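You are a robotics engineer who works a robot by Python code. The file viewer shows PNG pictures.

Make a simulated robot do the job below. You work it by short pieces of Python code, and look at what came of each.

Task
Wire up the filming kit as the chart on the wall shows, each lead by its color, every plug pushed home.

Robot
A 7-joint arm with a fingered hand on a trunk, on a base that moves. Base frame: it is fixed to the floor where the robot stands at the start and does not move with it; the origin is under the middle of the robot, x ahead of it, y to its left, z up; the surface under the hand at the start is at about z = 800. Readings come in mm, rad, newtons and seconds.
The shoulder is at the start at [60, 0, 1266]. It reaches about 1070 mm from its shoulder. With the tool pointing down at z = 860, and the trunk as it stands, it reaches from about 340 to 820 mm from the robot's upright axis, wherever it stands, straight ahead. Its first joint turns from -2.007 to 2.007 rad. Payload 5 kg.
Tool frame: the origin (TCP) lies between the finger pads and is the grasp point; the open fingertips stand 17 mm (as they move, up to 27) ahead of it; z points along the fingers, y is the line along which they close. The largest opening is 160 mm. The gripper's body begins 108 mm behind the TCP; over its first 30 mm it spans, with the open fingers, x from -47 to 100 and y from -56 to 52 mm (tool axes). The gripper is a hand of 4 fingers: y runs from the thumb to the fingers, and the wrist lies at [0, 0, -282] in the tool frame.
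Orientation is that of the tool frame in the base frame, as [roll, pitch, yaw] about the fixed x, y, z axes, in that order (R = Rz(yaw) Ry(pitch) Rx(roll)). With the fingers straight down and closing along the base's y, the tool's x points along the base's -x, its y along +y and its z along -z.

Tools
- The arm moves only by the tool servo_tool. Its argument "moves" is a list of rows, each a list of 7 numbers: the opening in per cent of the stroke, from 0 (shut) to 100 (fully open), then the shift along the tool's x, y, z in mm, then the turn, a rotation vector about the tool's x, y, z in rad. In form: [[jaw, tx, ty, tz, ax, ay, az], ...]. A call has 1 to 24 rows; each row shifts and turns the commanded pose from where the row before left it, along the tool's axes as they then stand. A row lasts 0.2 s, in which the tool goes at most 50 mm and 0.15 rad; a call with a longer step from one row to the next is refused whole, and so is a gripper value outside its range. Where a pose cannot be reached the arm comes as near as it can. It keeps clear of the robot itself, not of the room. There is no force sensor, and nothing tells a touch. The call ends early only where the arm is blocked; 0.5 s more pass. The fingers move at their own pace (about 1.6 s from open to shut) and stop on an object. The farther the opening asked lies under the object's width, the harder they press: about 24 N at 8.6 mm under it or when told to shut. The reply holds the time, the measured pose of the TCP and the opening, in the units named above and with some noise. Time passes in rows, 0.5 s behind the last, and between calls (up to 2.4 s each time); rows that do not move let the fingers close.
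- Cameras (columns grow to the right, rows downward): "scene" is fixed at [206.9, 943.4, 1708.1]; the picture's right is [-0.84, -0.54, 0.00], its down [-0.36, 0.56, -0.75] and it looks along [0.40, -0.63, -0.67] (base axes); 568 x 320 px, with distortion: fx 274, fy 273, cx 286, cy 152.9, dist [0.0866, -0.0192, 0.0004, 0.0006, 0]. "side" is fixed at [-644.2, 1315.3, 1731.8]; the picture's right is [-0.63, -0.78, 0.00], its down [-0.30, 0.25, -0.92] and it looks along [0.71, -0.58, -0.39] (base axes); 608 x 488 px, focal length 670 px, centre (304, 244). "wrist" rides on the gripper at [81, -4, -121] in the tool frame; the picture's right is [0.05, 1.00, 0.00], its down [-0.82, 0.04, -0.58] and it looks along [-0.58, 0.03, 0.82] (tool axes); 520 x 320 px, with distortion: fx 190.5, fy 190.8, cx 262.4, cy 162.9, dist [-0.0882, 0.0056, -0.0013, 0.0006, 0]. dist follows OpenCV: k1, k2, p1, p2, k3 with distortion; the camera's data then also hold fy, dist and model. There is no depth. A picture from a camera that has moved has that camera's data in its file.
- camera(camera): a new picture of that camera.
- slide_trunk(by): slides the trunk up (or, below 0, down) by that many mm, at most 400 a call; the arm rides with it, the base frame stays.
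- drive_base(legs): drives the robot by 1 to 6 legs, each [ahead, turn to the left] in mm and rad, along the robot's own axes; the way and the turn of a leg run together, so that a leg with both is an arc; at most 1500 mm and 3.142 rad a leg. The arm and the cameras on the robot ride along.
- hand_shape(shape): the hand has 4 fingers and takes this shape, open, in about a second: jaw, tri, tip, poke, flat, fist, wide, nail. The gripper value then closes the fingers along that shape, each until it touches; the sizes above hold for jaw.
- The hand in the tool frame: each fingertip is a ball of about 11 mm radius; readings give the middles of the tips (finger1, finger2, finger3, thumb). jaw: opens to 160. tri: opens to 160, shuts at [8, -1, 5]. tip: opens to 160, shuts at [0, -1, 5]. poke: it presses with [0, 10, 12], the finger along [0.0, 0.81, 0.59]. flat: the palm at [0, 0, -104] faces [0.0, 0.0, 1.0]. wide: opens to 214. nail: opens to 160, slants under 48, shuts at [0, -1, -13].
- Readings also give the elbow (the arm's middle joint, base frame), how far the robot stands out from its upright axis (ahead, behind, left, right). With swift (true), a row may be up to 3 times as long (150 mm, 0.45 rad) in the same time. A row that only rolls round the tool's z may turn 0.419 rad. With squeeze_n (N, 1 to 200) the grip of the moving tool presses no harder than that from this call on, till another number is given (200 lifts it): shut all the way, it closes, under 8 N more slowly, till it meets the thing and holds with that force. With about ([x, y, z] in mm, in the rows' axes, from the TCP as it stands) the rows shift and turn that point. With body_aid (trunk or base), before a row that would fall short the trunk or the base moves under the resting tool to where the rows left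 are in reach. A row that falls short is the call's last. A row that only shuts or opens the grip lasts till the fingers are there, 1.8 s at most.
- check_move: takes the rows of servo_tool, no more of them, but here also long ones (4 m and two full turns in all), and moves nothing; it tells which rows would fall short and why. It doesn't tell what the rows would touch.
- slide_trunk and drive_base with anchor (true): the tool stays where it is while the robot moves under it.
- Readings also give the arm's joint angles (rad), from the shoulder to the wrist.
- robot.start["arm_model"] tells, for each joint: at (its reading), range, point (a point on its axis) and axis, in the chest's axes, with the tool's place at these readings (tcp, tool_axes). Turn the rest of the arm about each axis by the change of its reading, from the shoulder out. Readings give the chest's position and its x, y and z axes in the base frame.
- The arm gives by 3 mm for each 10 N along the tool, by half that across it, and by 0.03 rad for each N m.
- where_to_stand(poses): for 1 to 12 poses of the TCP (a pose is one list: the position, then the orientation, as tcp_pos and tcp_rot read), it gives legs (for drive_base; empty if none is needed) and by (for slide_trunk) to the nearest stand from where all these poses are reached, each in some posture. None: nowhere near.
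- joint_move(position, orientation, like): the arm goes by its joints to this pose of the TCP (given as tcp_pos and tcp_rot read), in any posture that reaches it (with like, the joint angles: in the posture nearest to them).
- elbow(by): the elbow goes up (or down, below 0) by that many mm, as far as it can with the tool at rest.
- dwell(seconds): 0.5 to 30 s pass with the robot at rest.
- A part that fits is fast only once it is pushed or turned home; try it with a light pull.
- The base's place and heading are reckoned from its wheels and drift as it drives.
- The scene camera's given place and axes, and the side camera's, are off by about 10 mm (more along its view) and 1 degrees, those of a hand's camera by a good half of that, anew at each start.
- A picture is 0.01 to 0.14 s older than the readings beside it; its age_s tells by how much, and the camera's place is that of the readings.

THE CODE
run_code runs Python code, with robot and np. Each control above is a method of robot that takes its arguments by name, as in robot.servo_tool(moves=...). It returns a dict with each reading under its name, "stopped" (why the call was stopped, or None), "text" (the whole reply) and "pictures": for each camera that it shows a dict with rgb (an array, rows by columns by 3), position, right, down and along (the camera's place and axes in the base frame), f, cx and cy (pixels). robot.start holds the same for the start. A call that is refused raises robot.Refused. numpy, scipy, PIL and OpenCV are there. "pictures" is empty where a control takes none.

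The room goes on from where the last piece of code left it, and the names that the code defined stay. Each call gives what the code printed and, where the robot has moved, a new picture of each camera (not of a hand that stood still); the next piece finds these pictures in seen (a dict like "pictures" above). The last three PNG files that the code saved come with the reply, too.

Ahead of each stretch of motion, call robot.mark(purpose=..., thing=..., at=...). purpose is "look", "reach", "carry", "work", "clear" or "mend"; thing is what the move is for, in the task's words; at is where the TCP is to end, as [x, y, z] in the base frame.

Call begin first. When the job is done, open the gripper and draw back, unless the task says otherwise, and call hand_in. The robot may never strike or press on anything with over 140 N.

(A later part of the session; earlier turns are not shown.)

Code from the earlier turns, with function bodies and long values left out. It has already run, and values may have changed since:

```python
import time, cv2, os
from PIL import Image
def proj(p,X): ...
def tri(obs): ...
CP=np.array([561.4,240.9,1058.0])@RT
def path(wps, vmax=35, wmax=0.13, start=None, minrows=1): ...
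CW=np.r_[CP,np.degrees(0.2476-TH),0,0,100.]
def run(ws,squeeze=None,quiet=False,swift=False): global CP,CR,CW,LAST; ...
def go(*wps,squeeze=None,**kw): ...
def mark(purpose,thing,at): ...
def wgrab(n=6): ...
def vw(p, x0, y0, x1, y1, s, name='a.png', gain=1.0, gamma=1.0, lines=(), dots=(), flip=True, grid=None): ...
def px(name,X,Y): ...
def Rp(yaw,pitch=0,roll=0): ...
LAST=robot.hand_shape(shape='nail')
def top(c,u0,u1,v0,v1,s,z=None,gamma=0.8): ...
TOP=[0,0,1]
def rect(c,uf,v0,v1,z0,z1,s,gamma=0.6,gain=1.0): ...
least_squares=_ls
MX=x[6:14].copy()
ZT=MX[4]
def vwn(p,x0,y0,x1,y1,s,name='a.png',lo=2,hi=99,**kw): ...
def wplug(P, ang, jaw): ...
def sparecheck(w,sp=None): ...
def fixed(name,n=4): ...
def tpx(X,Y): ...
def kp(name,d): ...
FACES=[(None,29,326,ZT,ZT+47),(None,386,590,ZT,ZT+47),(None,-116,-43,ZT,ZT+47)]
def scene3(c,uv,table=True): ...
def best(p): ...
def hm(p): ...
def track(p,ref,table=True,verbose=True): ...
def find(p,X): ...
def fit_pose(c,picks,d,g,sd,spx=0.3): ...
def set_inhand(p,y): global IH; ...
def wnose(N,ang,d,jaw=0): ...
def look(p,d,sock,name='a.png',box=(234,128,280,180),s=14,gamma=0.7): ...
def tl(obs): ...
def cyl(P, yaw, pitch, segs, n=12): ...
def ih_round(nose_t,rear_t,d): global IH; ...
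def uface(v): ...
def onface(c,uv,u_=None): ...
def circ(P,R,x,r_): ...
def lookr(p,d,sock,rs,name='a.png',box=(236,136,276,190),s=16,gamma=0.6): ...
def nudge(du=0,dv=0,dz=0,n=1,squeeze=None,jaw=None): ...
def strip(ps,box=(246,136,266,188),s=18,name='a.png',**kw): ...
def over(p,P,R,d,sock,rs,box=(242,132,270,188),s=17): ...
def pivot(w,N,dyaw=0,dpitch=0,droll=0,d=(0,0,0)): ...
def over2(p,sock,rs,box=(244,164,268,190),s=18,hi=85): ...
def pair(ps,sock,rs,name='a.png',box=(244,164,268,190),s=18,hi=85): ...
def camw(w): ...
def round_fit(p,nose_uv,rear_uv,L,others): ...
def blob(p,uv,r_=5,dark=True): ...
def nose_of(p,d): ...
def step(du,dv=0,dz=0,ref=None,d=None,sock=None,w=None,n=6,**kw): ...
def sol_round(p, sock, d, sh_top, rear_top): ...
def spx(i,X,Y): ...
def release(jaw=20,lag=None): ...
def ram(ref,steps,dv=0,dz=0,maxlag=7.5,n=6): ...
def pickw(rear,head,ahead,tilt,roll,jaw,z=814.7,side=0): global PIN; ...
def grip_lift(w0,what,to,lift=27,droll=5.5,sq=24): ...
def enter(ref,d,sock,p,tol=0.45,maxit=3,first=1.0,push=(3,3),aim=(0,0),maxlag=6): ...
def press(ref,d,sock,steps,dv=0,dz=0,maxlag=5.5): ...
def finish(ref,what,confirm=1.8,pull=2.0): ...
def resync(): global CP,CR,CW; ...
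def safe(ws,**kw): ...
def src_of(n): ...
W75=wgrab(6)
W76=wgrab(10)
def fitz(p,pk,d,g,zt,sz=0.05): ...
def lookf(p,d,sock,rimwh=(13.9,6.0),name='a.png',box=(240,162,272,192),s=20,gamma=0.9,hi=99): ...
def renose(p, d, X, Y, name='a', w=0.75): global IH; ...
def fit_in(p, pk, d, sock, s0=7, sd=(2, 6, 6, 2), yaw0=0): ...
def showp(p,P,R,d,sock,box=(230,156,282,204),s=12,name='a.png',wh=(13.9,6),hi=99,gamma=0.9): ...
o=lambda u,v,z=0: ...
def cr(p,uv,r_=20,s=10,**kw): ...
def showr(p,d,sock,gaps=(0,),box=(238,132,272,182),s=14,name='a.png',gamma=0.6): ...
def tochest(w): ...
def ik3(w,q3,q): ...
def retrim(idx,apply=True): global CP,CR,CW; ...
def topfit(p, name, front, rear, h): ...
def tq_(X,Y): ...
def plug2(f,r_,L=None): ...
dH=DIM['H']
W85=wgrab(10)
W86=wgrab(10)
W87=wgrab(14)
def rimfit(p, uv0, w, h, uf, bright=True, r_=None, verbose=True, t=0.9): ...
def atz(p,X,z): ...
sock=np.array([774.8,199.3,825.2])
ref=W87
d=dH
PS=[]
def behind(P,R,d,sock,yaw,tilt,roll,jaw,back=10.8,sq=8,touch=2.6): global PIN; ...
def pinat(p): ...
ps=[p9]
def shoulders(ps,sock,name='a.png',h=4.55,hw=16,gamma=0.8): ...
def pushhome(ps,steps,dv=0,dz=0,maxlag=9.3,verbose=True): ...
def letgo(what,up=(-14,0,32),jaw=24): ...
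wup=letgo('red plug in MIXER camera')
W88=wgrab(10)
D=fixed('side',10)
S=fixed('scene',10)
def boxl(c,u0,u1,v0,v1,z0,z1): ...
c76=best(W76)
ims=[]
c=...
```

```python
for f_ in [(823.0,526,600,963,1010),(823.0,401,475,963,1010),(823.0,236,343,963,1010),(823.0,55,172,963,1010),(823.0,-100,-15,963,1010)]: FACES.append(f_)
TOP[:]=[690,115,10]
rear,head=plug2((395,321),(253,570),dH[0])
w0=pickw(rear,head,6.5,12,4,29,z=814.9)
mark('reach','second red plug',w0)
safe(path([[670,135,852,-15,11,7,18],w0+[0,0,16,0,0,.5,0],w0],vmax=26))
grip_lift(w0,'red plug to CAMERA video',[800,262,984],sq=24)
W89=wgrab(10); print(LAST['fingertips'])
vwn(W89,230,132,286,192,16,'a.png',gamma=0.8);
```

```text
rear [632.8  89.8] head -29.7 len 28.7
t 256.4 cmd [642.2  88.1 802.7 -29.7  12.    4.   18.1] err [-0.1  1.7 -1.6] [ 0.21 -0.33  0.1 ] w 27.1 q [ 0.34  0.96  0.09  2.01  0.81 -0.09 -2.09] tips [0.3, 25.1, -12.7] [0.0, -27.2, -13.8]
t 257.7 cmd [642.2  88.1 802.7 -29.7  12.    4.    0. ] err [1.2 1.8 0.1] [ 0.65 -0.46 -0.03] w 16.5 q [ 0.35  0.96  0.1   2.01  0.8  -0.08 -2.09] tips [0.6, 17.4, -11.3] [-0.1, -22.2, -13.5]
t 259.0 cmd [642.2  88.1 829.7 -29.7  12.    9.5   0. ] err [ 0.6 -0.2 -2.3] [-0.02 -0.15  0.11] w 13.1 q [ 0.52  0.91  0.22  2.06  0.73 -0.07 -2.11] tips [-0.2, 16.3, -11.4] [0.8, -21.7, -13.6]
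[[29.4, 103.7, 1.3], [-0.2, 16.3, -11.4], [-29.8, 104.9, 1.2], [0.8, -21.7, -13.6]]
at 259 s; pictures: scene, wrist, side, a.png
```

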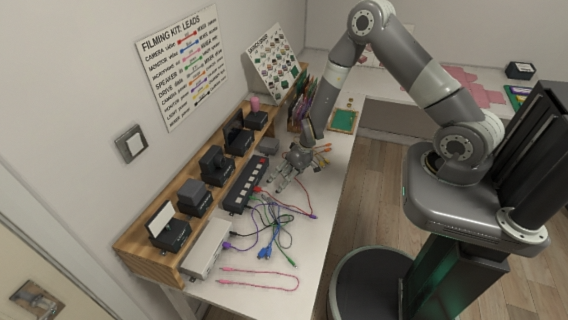

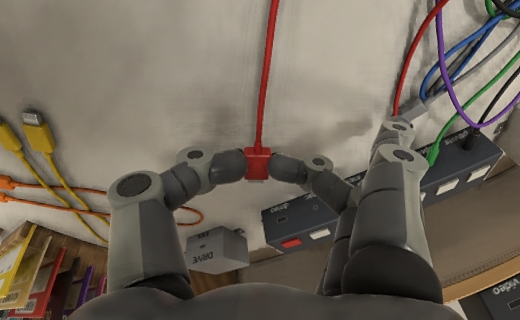

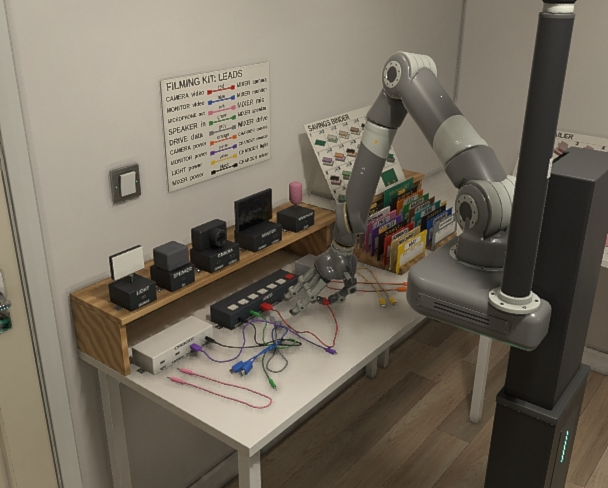

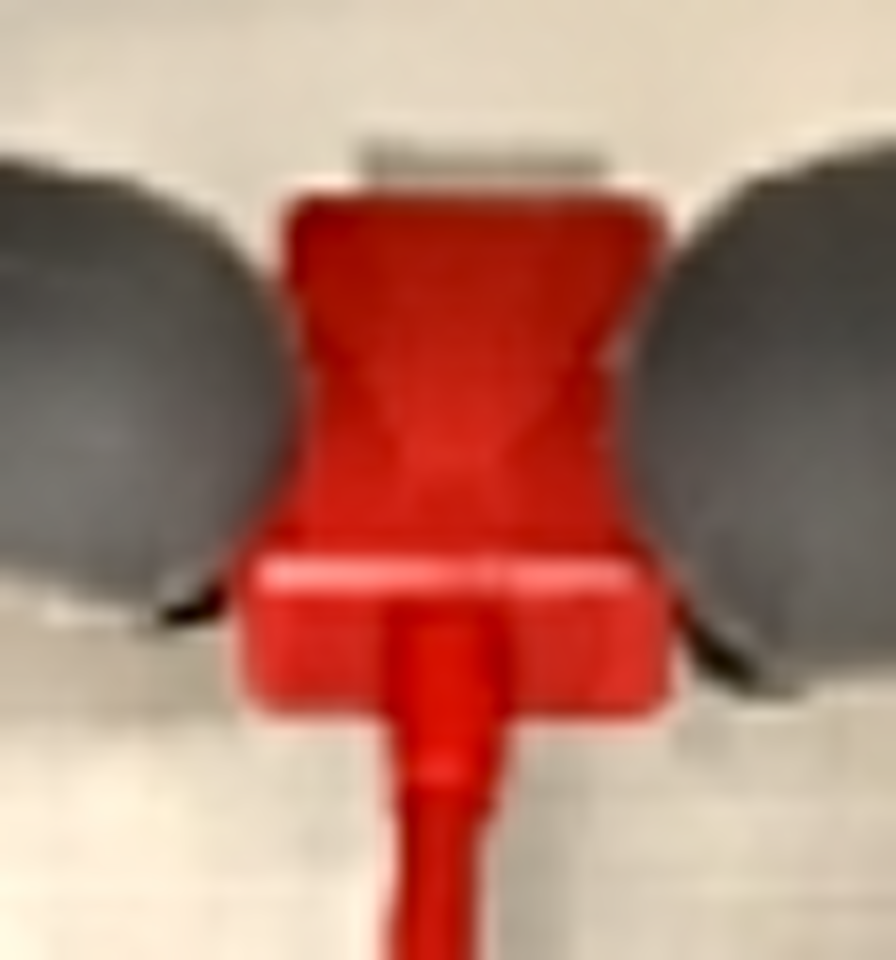

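```python
def fita(p,pk,d,yaw,za,pitch0=0):
    # fit with the plug's axis at tool z = za where it passes the nails
    c=best(p); TP,TR=p['TP'],p['TR']
    def f(y):
        R=Rp(*y[3:6]); dd=d.copy(); dd[1]+=y[6]; dd[4]+=y[6]; t=TR.T@(y[:3]-TP); a=TR.T@R[:,0]
        return np.r_[((t-a*t[0]/a[0])[2]-za)/0.1,y[6]/1,(y[3:6]-[yaw,pitch0,0])/12,np.concatenate([(proj(c,y[:3]+R@kp(k,dd))-uv)/0.3 for k,uv in pk.items()])]
    o=least_squares(f,np.r_[TP+TR@[-20,-2,1],yaw,pitch0,0,0]); set_inhand(p,o.x[:6]); a=wplug([0,0,0],[0,0,0],0)[3:6]; a[0]=(a[0]+180)%360-180
    print('IH',IH[0].round(2),'hand ang',a.round(1),'cost',round(o.cost,1),'fat',o.x[6].round(2)); return o.x[:6]
def picks(name='a',**k): return {a:px(name,*b) for a,b in k.items()}
d=dH; y=fita(W89,picks(flt=(279,192),frt=(671,194),rlt=(236,570),rrt=(675,572),rlb=(242,718),rrb=(671,722),nlt=(374,143),nrt=(594,149)),d,-30,-2.8)
sock=np.array([823,262,986.]); wend=wnose(sock+[-15,0,0],[0,0,0],d); print(wend.round(1),sparecheck(wend))
safe(path([[690,165,925,-15,12,7,0],wend+[-22,-8,0,0,0,0,0],wend],vmax=32))
W90=wgrab(14); c90=best(W90)
vw(W90,130,100,400,280,4.5,'b.png',gamma=0.7); vwn(W90,230,140,286,204,14,'a.png',gamma=0.7);
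```

```text
IH [-20.96  -2.36   1.6 ] hand ang [ 0.2 11.9  3.6] cost 13.0 fat 0.83
[777.9 264.5 983.4   0.2  11.9   3.6   0. ] [array([806.9, 368.9, 994.9]), array([749. , 368.3, 982.5])]
t 261.4 cmd [777.9 264.5 983.4   0.2  11.9   3.6   0. ] err [ 2.1 -1.3 -0.5] [-0.01  0.16 -0.04] w 13.0 q [-0.28  0.75 -0.3   1.7   0.32  0.64 -2.03] tips [-0.2, 16.3, -11.4] [0.8, -21.7, -13.6]
at 262 s; pictures: scene, wrist, side, b.png, a.png
```

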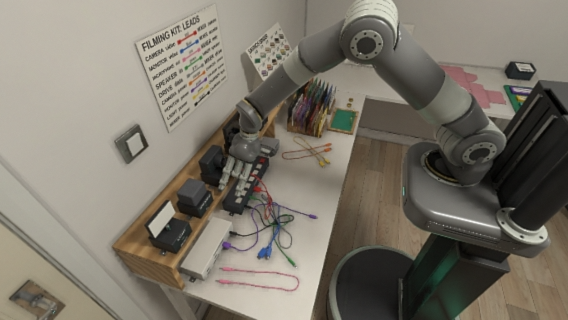

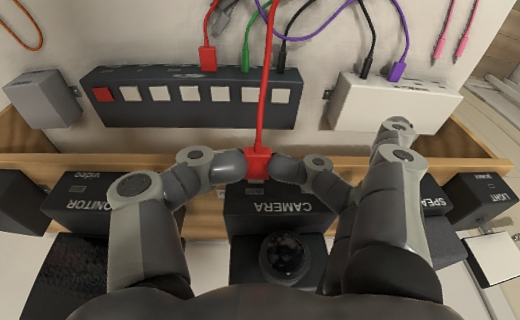

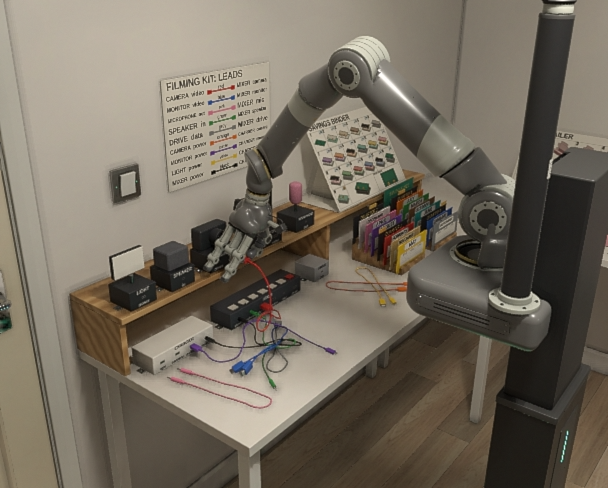

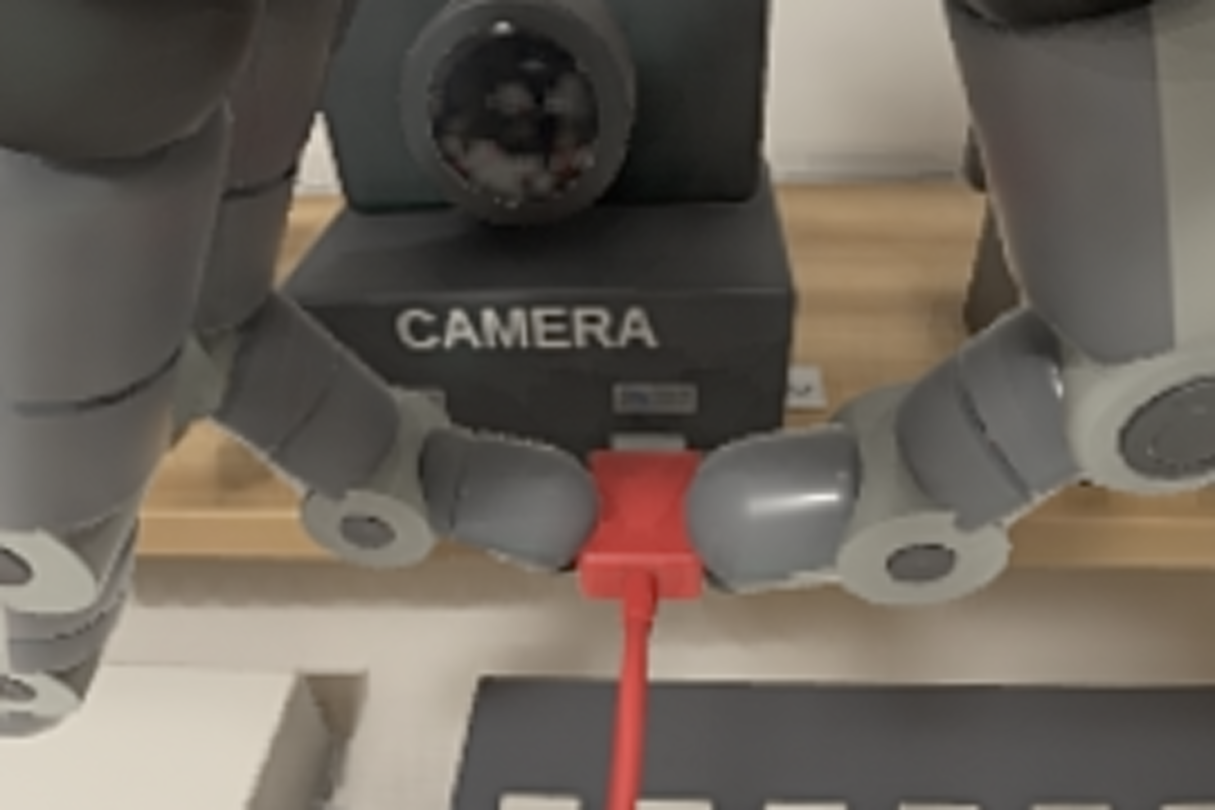

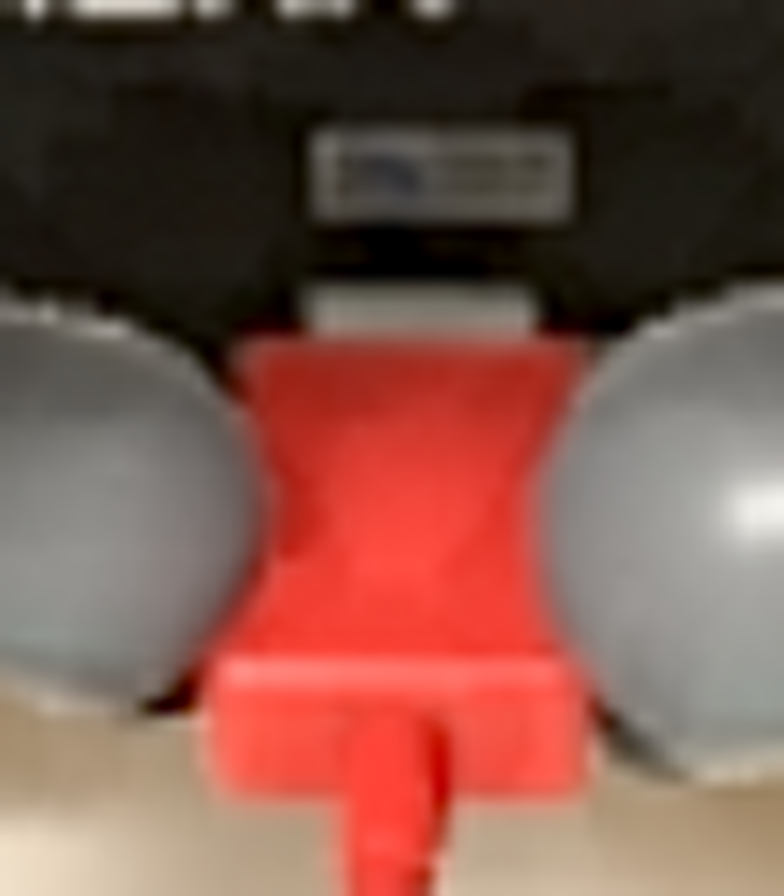

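```python
def rg(c,uf,v0,v1,z0,z1,s=3):
    vv,zz=np.meshgrid(v1-np.arange(int((v1-v0)*s))/s,z1-np.arange(int((z1-z0)*s))/s)
    uv=proj(c,np.stack([uf+MX[1]*0*(vv),vv,zz],-1).reshape(-1,3)).reshape(vv.shape+(2,)).astype(np.float32)
    return cv2.remap(c['img'].mean(2).astype(np.float32),uv[...,0],uv[...,1],cv2.INTER_CUBIC)
def shift(ca,cb,uf,box,m=5,s=3,blur=1.5):
    v0,v1,z0,z1=box; A=cv2.GaussianBlur(rg(ca,uf,v0-4,v1+4,z0-4,z1+4,s),(0,0),blur*s)[4*s:-4*s,4*s:-4*s]; B=rg(cb,uf,v0-m,v1+m,z0-m,z1+m,s)
    r=cv2.matchTemplate(B,A,cv2.TM_CCOEFF_NORMED); j,i=np.unravel_index(r.argmax(),r.shape)
    if min(i,j)==0 or i==r.shape[1]-1 or j==r.shape[0]-1: return None
    di=0.5*(r[j,i-1]-r[j,i+1])/(r[j,i-1]-2*r[j,i]+r[j,i+1]); dj=0.5*(r[j-1,i]-r[j+1,i])/(r[j-1,i]-2*r[j,i]+r[j+1,i])
    return np.array([m-(i+di)/s,m-(j+dj)/s]),r.max()
Image.fromarray(np.vstack([rect(c90,823,230,350,975,1015,6,gamma=0.6,gain=2),rect(best(W87),774.8,120,240,815,855,6,gamma=0.6,gain=2)])).save('b.png')
XU=np.array([823,289,1001.]); XL=np.array([774.8,178,841.])
for nm_,c in [('W85',best(W85)),('W86',best(W86)),('W76',best(W76)),('W75',best(W75)),('side',D),('W82',None)]:
    if c is None: continue
    a=shift(c90,c,823,(258,320,993,1008)); b=shift(best(W87),c,774.8,(155,203,834,847))
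    if a is None or b is None: print(nm_,a,b); continue
    g=lambda c,X: (X-c['position'])[1:]/(X-c['position'])[0]
    J=g(c,XU)-g(c90,XU); sh=a[0]-b[0]
    print(nm_,a[0].round(2),round(float(a[1]),2),b[0].round(2),round(float(b[1]),2),'J',J.round(2),'du raw',round(float(-a[0]@J/(J@J)),2),'du rel',round(float(-sh@J/(J@J)),2))
```

```text
W85 None None
W86 None None
W76 [-1.44  0.92] 0.92 [-3.51  0.96] 0.9 J [-0.93 -0.26] du raw -1.18 du rel 2.05
W75 [-0.42  1.5 ] 0.93 [-1.87  2.83] 0.9 J [-0.85 -0.17] du raw -0.14 du rel 1.34
side (array([ 1.422, -2.278]), np.float32(0.91314596)) None
at 262 s; pictures: b.png
```

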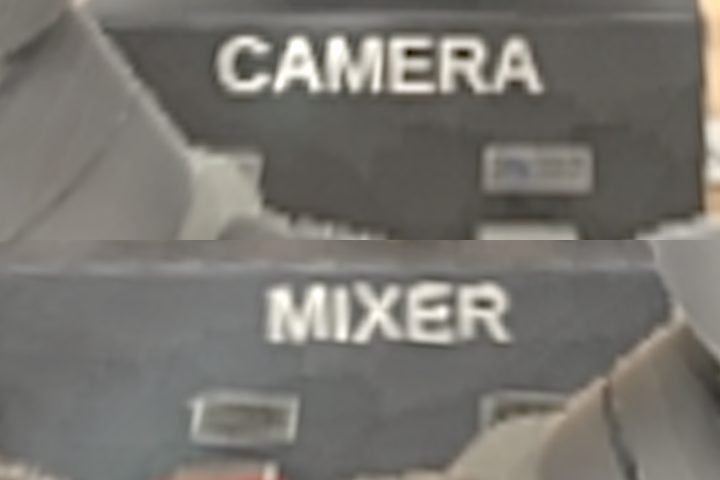

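```python
for i in range(3,8): FACES[i]=(824.4,)+FACES[i][1:]
sock=rimfit(W90,px('a',441,174),15.8,6.3,824.4); ref=W90; PS=[]
renose(W90,d,420,286)
mark('work','red plug into CAMERA video',CW+[25,0,0,0,0,0,0])
def approach(ref,d,sock,gap=3.0,aim=(0,0),n=14):
    e=nose_of(ref,d)-(ref['TP']-ref['CP'])*0.5-(sock+[-gap,aim[0],aim[1]]); print('e',e.round(2))
    return step(0,ref=ref,d=d,sock=sock,w=[CW-np.r_[e*[0.55,1,1],0,0,0,0],CW-np.r_[e,0,0,0,0]],n=n)
p1=approach(ref,d,sock)
lookf(p1,d,sock,rimwh=(15.8,6.3),box=(238,166,274,200),s=18,gamma=0.7)
```

```text
socket [824.05 260.34 986.24] size [16.38  5.38] score 13.5
renose [-0.68 -0.19] [-0.15  0.05 -0.13]
e [-12.41   1.43   0.11]
lag [0.22 0.11 0.73] rot [0.03 0.03 0.02] nose-sock [-3.3   0.47  0.89] w 13.0 [-0.2, 16.3, -11.4] [0.8, -21.7, -13.6]
at 262 s; pictures: scene, wrist, side, a.png
```

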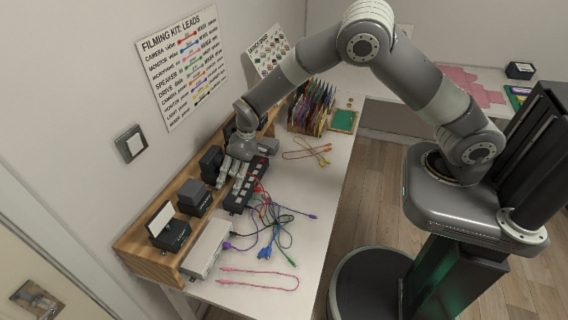

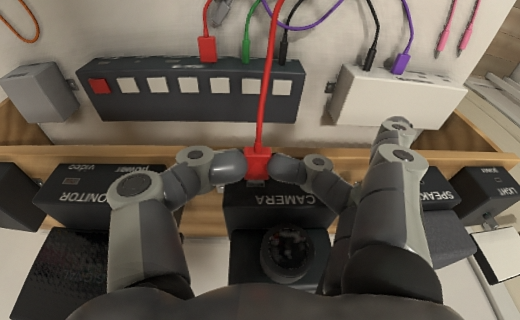

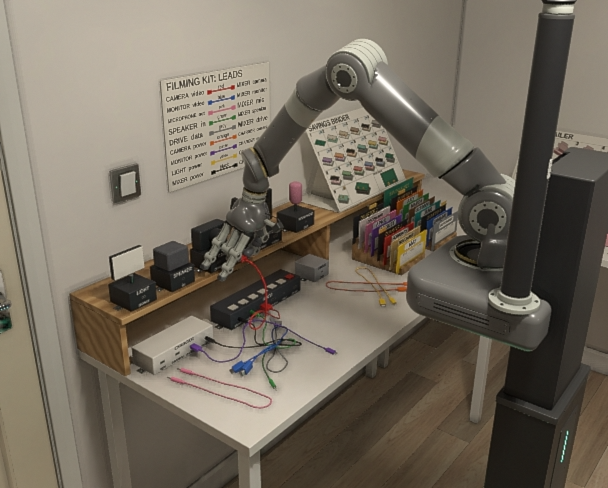

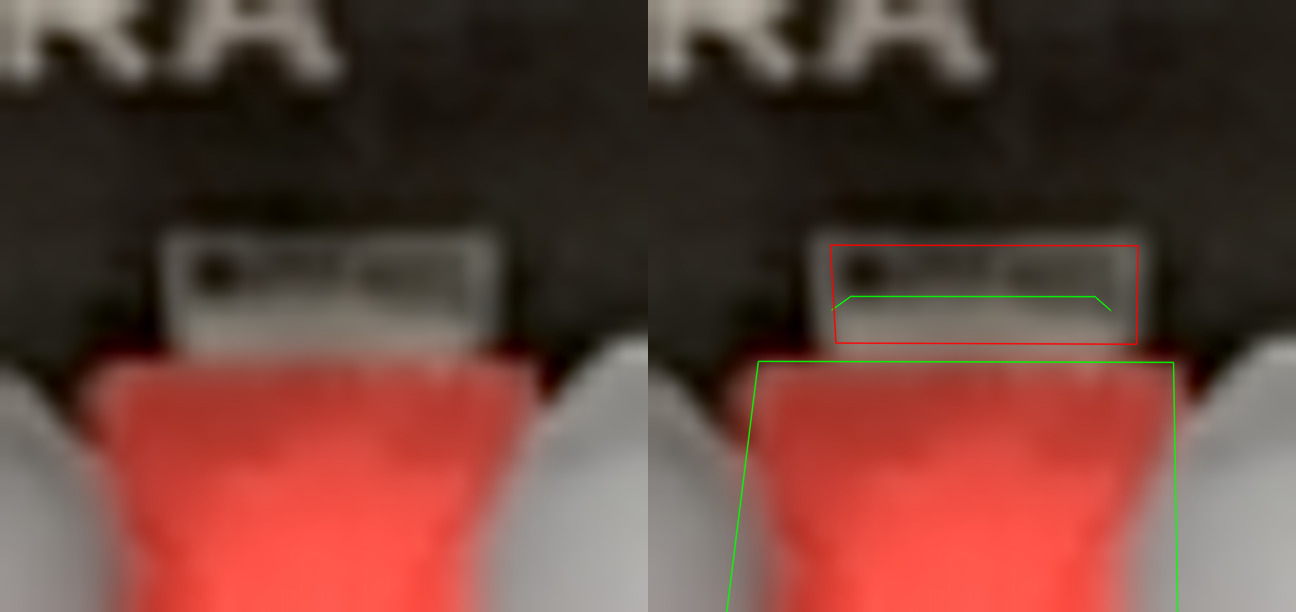

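```python
w0=CW.copy()
p2=step(0,ref=ref,d=d,sock=sock,w=[o(1,-0.3,-0.9),o(3.6,-0.3,-0.9)],n=8)
p3=step(3.0,0,0,ref,d,sock,n=12)
strip([p1,p2,p3],box=(240,140,274,196),s=14,gamma=0.7,hi=99)
```

```text
lag [0.84 0.07 0.78] rot [ 0.02 -0.07  0.07] nose-sock [0.92 0.15 0.09] w 13.0 [-0.2, 16.3, -11.4] [0.8, -21.7, -13.6]
lag [-0.46  0.27  0.55] rot [ 0.03 -0.1   0.12] nose-sock [ 2.62  0.38 -0.12] w 13.2 [-0.2, 16.3, -11.4] [0.8, -21.7, -13.6]
at 264 s; pictures: scene, wrist, side, a.png
```

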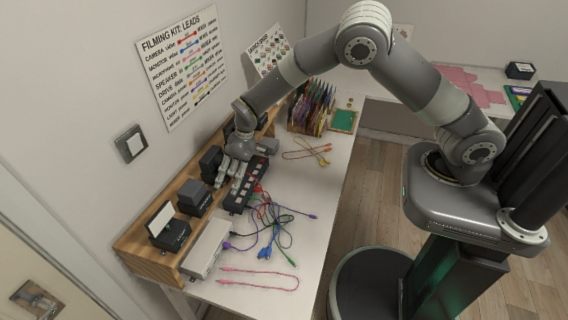

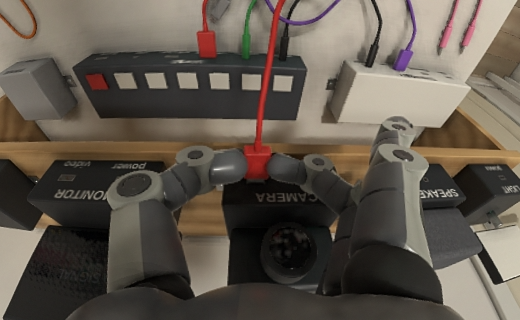

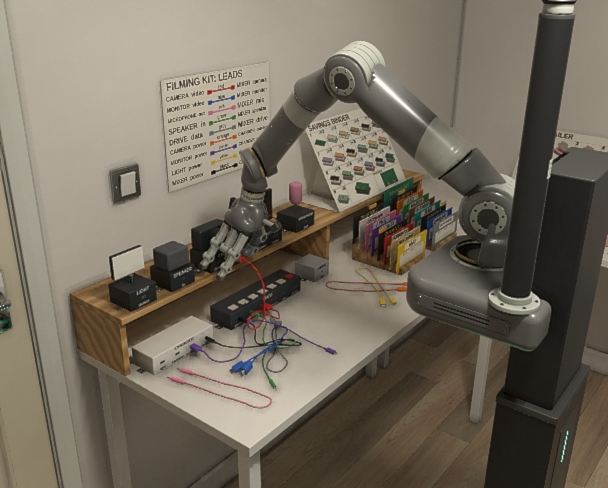

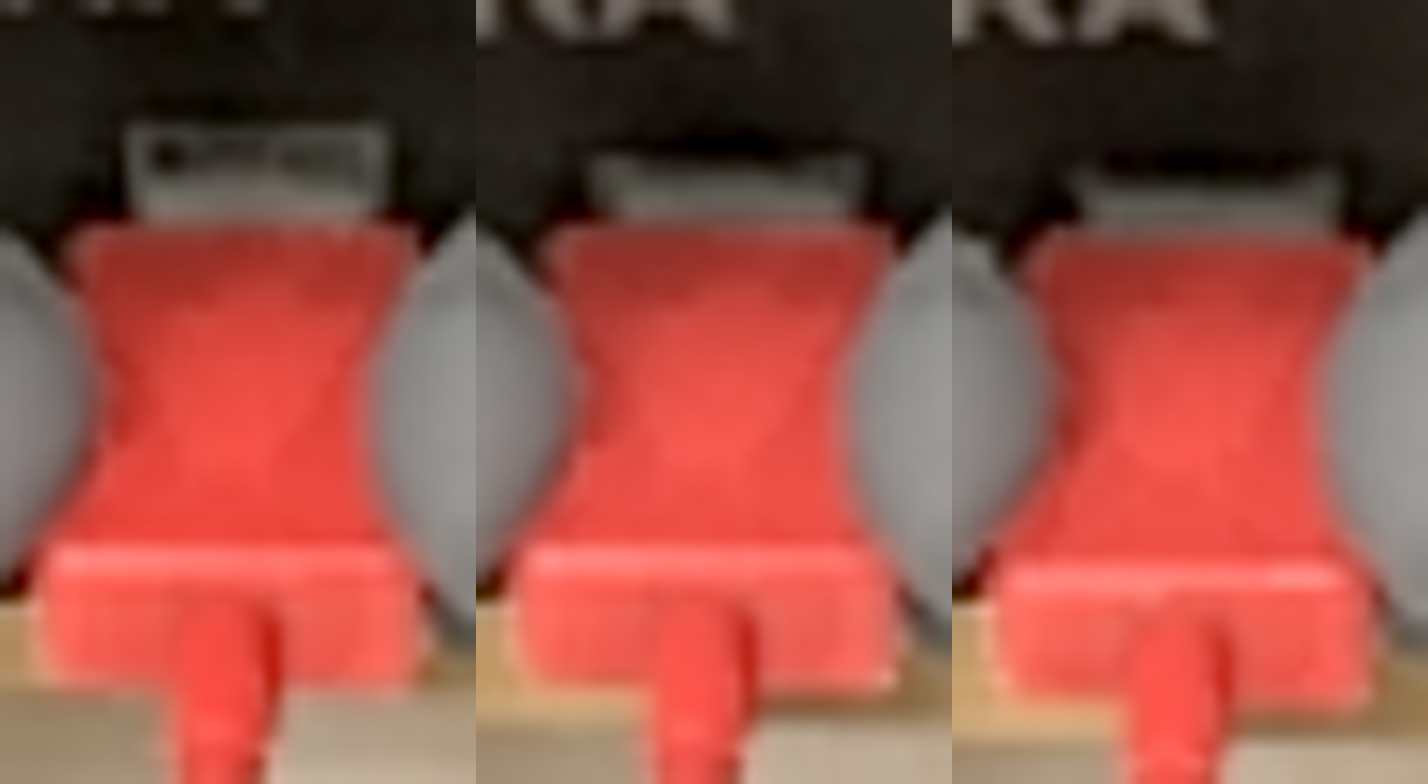

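```python
w0=CW.copy()
p4=step(0,ref=ref,d=d,sock=sock,w=[w0,w0,w0,w0],n=12,squeeze=200); print(LAST['fingertips'])
strip([p2,p3,p4],box=(240,140,274,196),s=14,gamma=0.7,hi=99)
```

```text
lag [-0.34  0.3   0.51] rot [ 0.04 -0.11  0.12] nose-sock [ 2.73  0.41 -0.15] w 13.2 [-0.2, 16.3, -11.4] [0.8, -21.7, -13.6]
[[29.4, 103.7, 1.3], [-0.2, 16.3, -11.4], [-30.0, 104.4, 0.0], [0.8, -21.7, -13.6]]
at 264 s; pictures: scene, wrist, side, a.png
```

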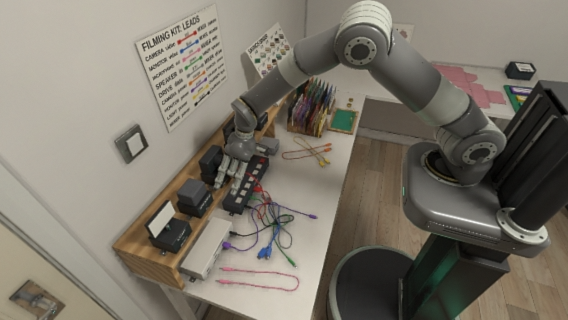

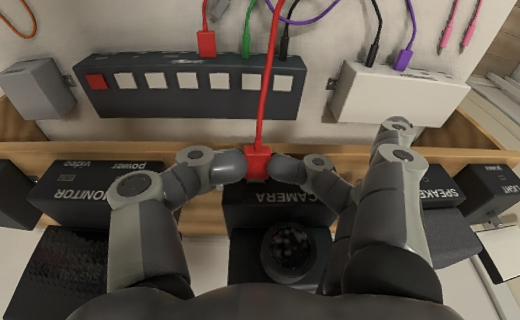

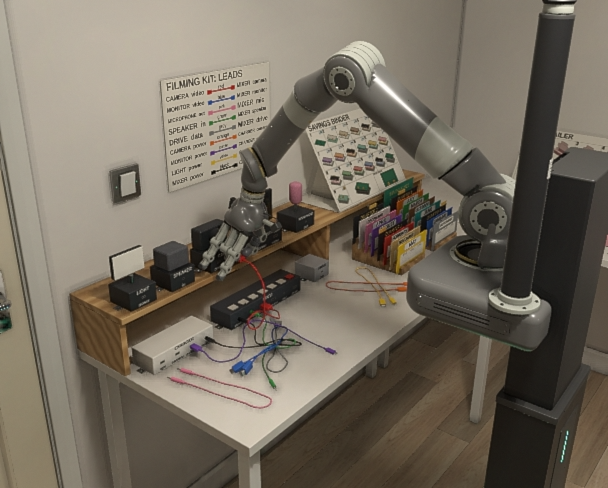

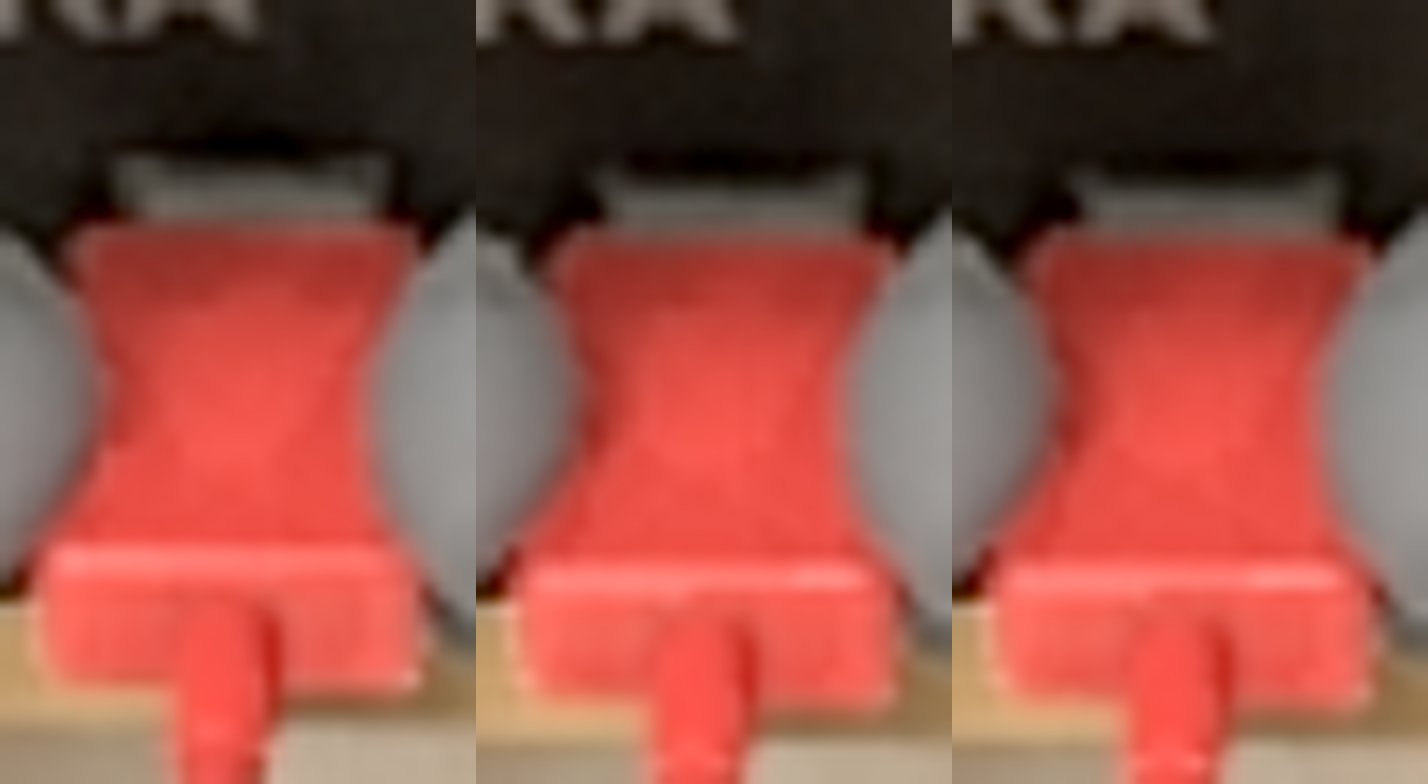

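```python
w0=CW.copy(); w1=w0.copy(); w1[6]=7/1.6
run([w1],quiet=True); print(LAST['gripper_width'],LAST['fingertips'])
p5=step(0,ref=ref,d=d,sock=sock,w=[w0],n=12); print(LAST['fingertips'])
strip([p3,p4,p5],box=(240,140,274,196),s=14,gamma=0.7,hi=99)
```

```text
12.9 [[29.6, 108.2, -1.3], [-0.2, 16.3, -11.4], [-30.0, 104.4, 0.0], [0.0, -19.2, -14.5]]
lag [-0.27  0.24  0.57] rot [ 0.03 -0.09  0.1 ] nose-sock [ 2.8   0.34 -0.1 ] w 12.4 [-0.2, 16.3, -11.4] [0.0, -19.2, -14.5]
[[29.6, 108.2, -1.3], [-0.2, 16.3, -11.4], [-29.9, 106.0, 0.6], [0.0, -19.2, -14.5]]
at 266 s; pictures: scene, wrist, side, a.png
```

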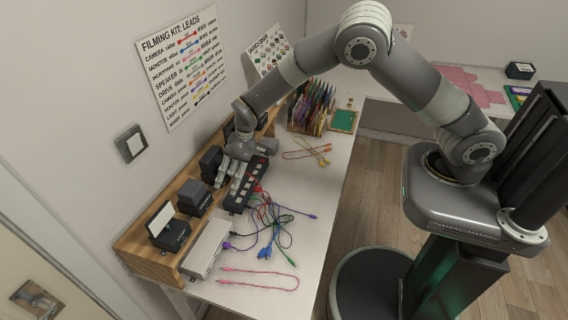

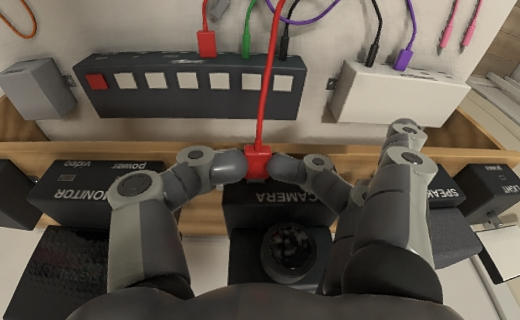

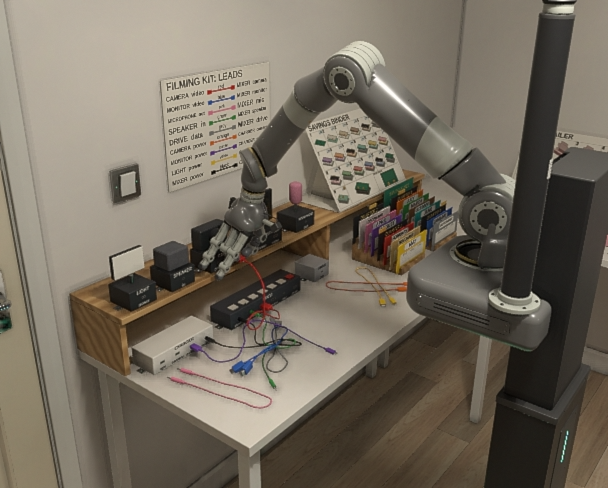

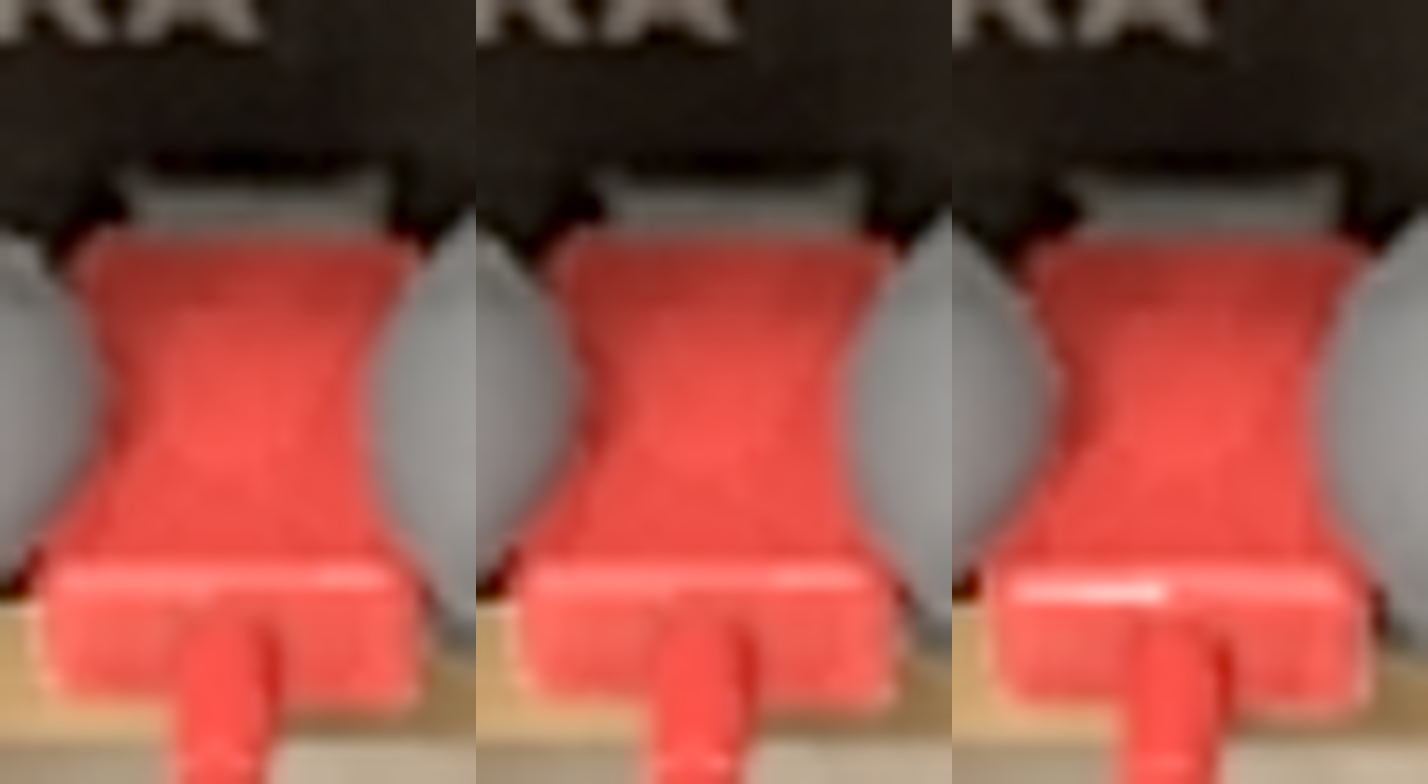

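```python
w0=CW.copy()
p6=step(0,ref=ref,d=d,sock=sock,w=[o(0,1.4,0),o(0.3,2.6,0),o(1.6,2.8,0),o(3.0,2.8,0)],n=12); print(LAST['fingertips'])
strip([p3,p5,p6],box=(240,138,274,194),s=14,gamma=0.7,hi=99)
```

```text
lag [-2.44 -1.43  0.65] rot [-0.01 -0.08 -0.26] nose-sock [ 3.63  1.28 -0.02] w 10.6 [-0.3, 16.4, -11.1] [0.2, -21.3, -12.9]
[[29.6, 108.2, -1.3], [-0.3, 16.4, -11.1], [-29.9, 105.3, 0.4], [0.2, -21.3, -12.9]]
at 267 s; pictures: scene, wrist, side, a.png
```

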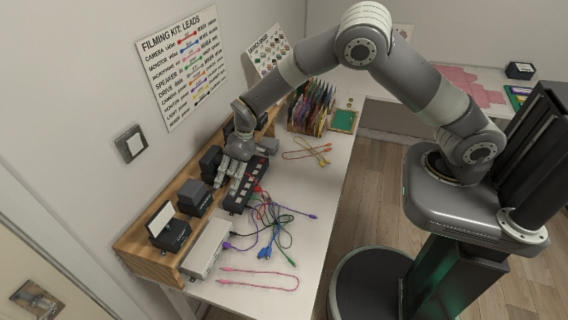

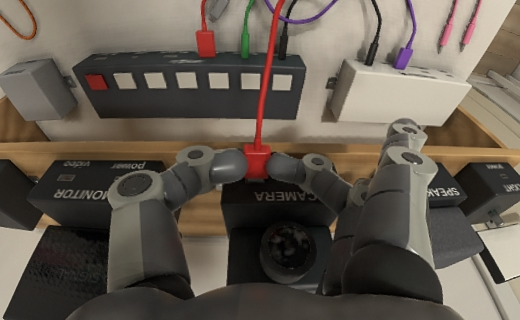

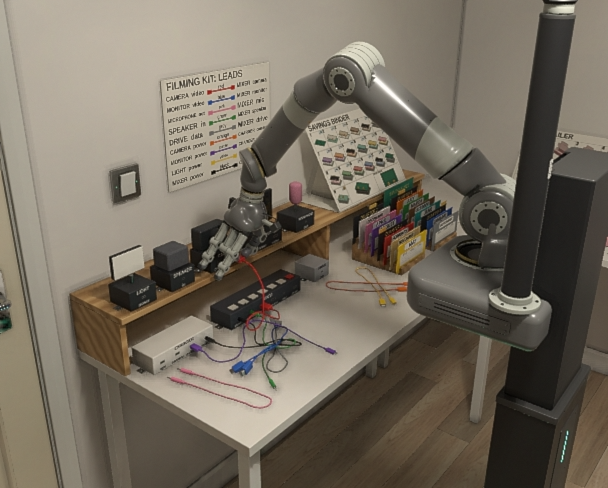

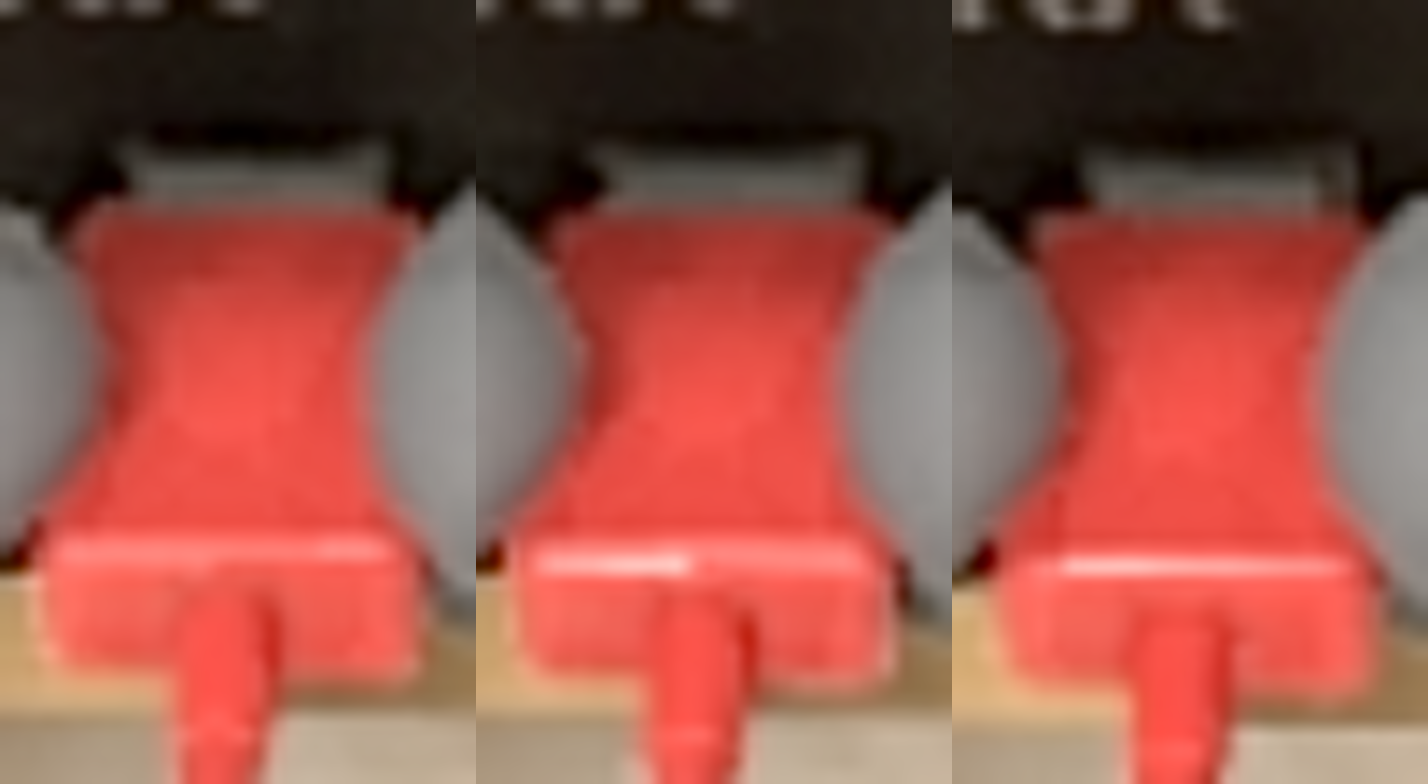

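```python
names=['wp','path','go','run','safe','check','resync','retrim','pivot','mark','sparecheck','pickw','grip_lift','plug2','wgrab','best','track','fixed','proj','onz','onface','tri','vw','vwn','px','picks','top','rect','strip','lookf','lookr','showp','showr','shoulders','fita','fitz','fit_in','renose','rimfit','atz','round_fit','ih_round','sol_round','wplug','wnose','nose_of','approach','step','enter','press','ram','behind','pinat','pushhome','letgo','finish','release']
p=wgrab(10); track(p,ref); print(nose_of(p,d)-sock, p['TP']-p['CP'], p['tips'], LAST['gripper_width'])
vw(p,0,0,520,320,2,'b.png',gamma=0.8)
lookf(p,d,sock,(15.8,6.3),box=(228,140,284,204),s=12)
```

```text
track [-2.44 -1.43  0.65] [-0.01 -0.08 -0.26] sd [0.06 0.07 0.05] n 45 9 res 0.07
[ 3.625  1.28  -0.024] [-2.437 -1.429  0.654] [[ 29.6 108.2  -1.3]
 [ -0.3  16.4 -11.1]
 [-29.9 105.3   0.4]
 [  0.2 -21.3 -12.9]] 10.6
at 267 s; pictures: b.png, a.png
```

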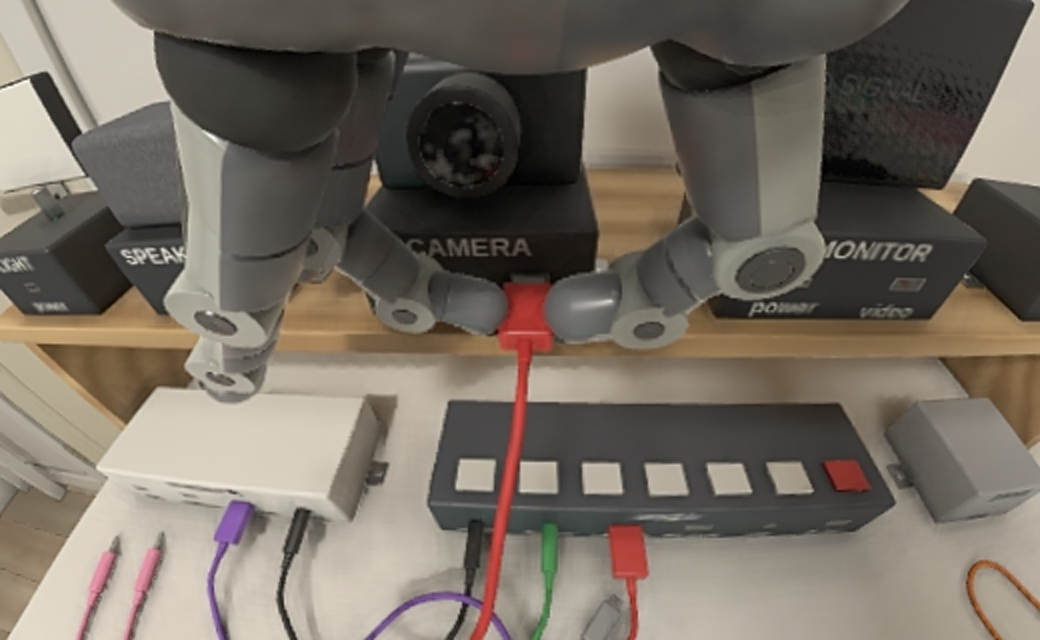

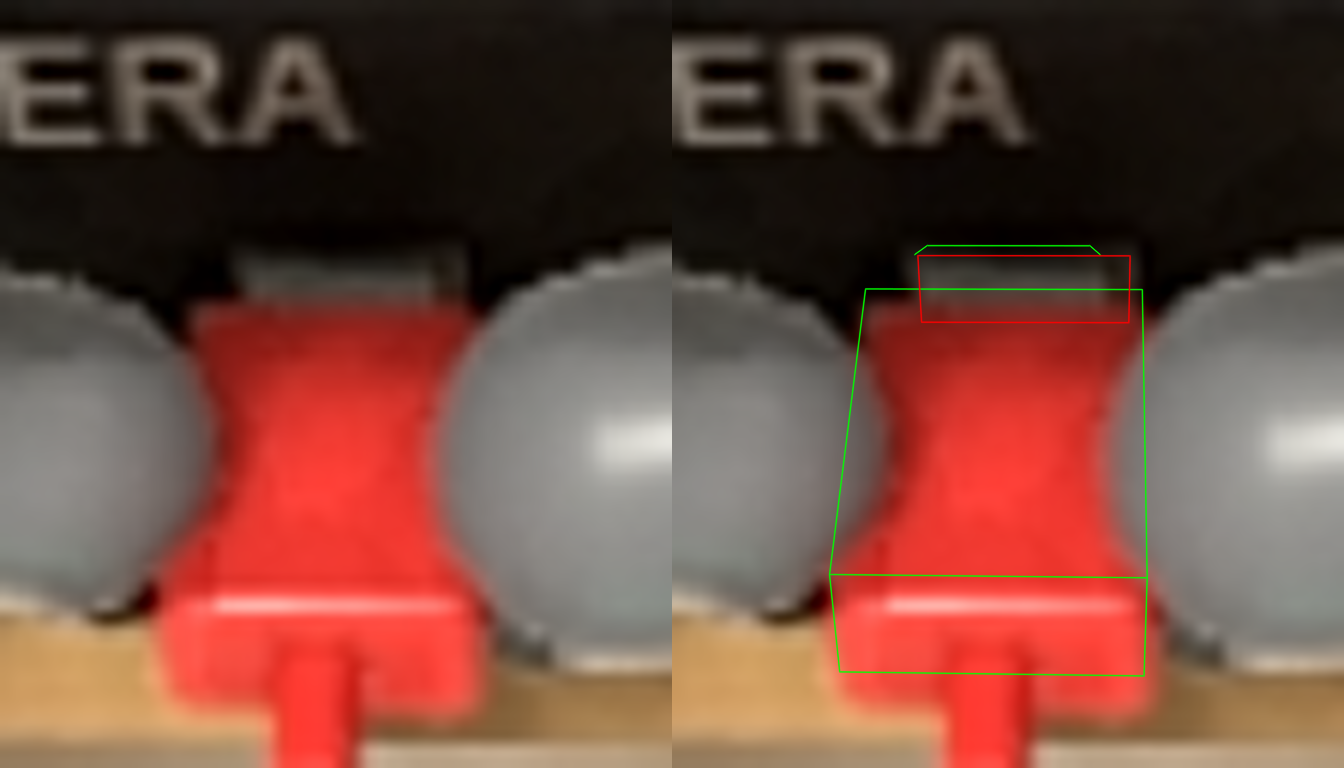

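```python
p7=p
mark('work','red lead plug into CAMERA video',CP+[7,0,0])
p8=step(1.5,-0.3,0,ref,d,sock,n=8)
strip([p7,p8],box=(232,150,280,206),s=12,hi=99,gamma=0.7)
shoulders([p7,p8],sock,name='b.png')
```

```text
lag [-3.5  -1.19  0.6 ] rot [-0.02 -0.04 -0.31] nose-sock [ 4.06  1.19 -0.1 ] w 10.6 [-0.3, 16.4, -11.1] [0.2, -21.3, -12.9]
at 267 s; pictures: scene, wrist, side, a.png, b.png
```

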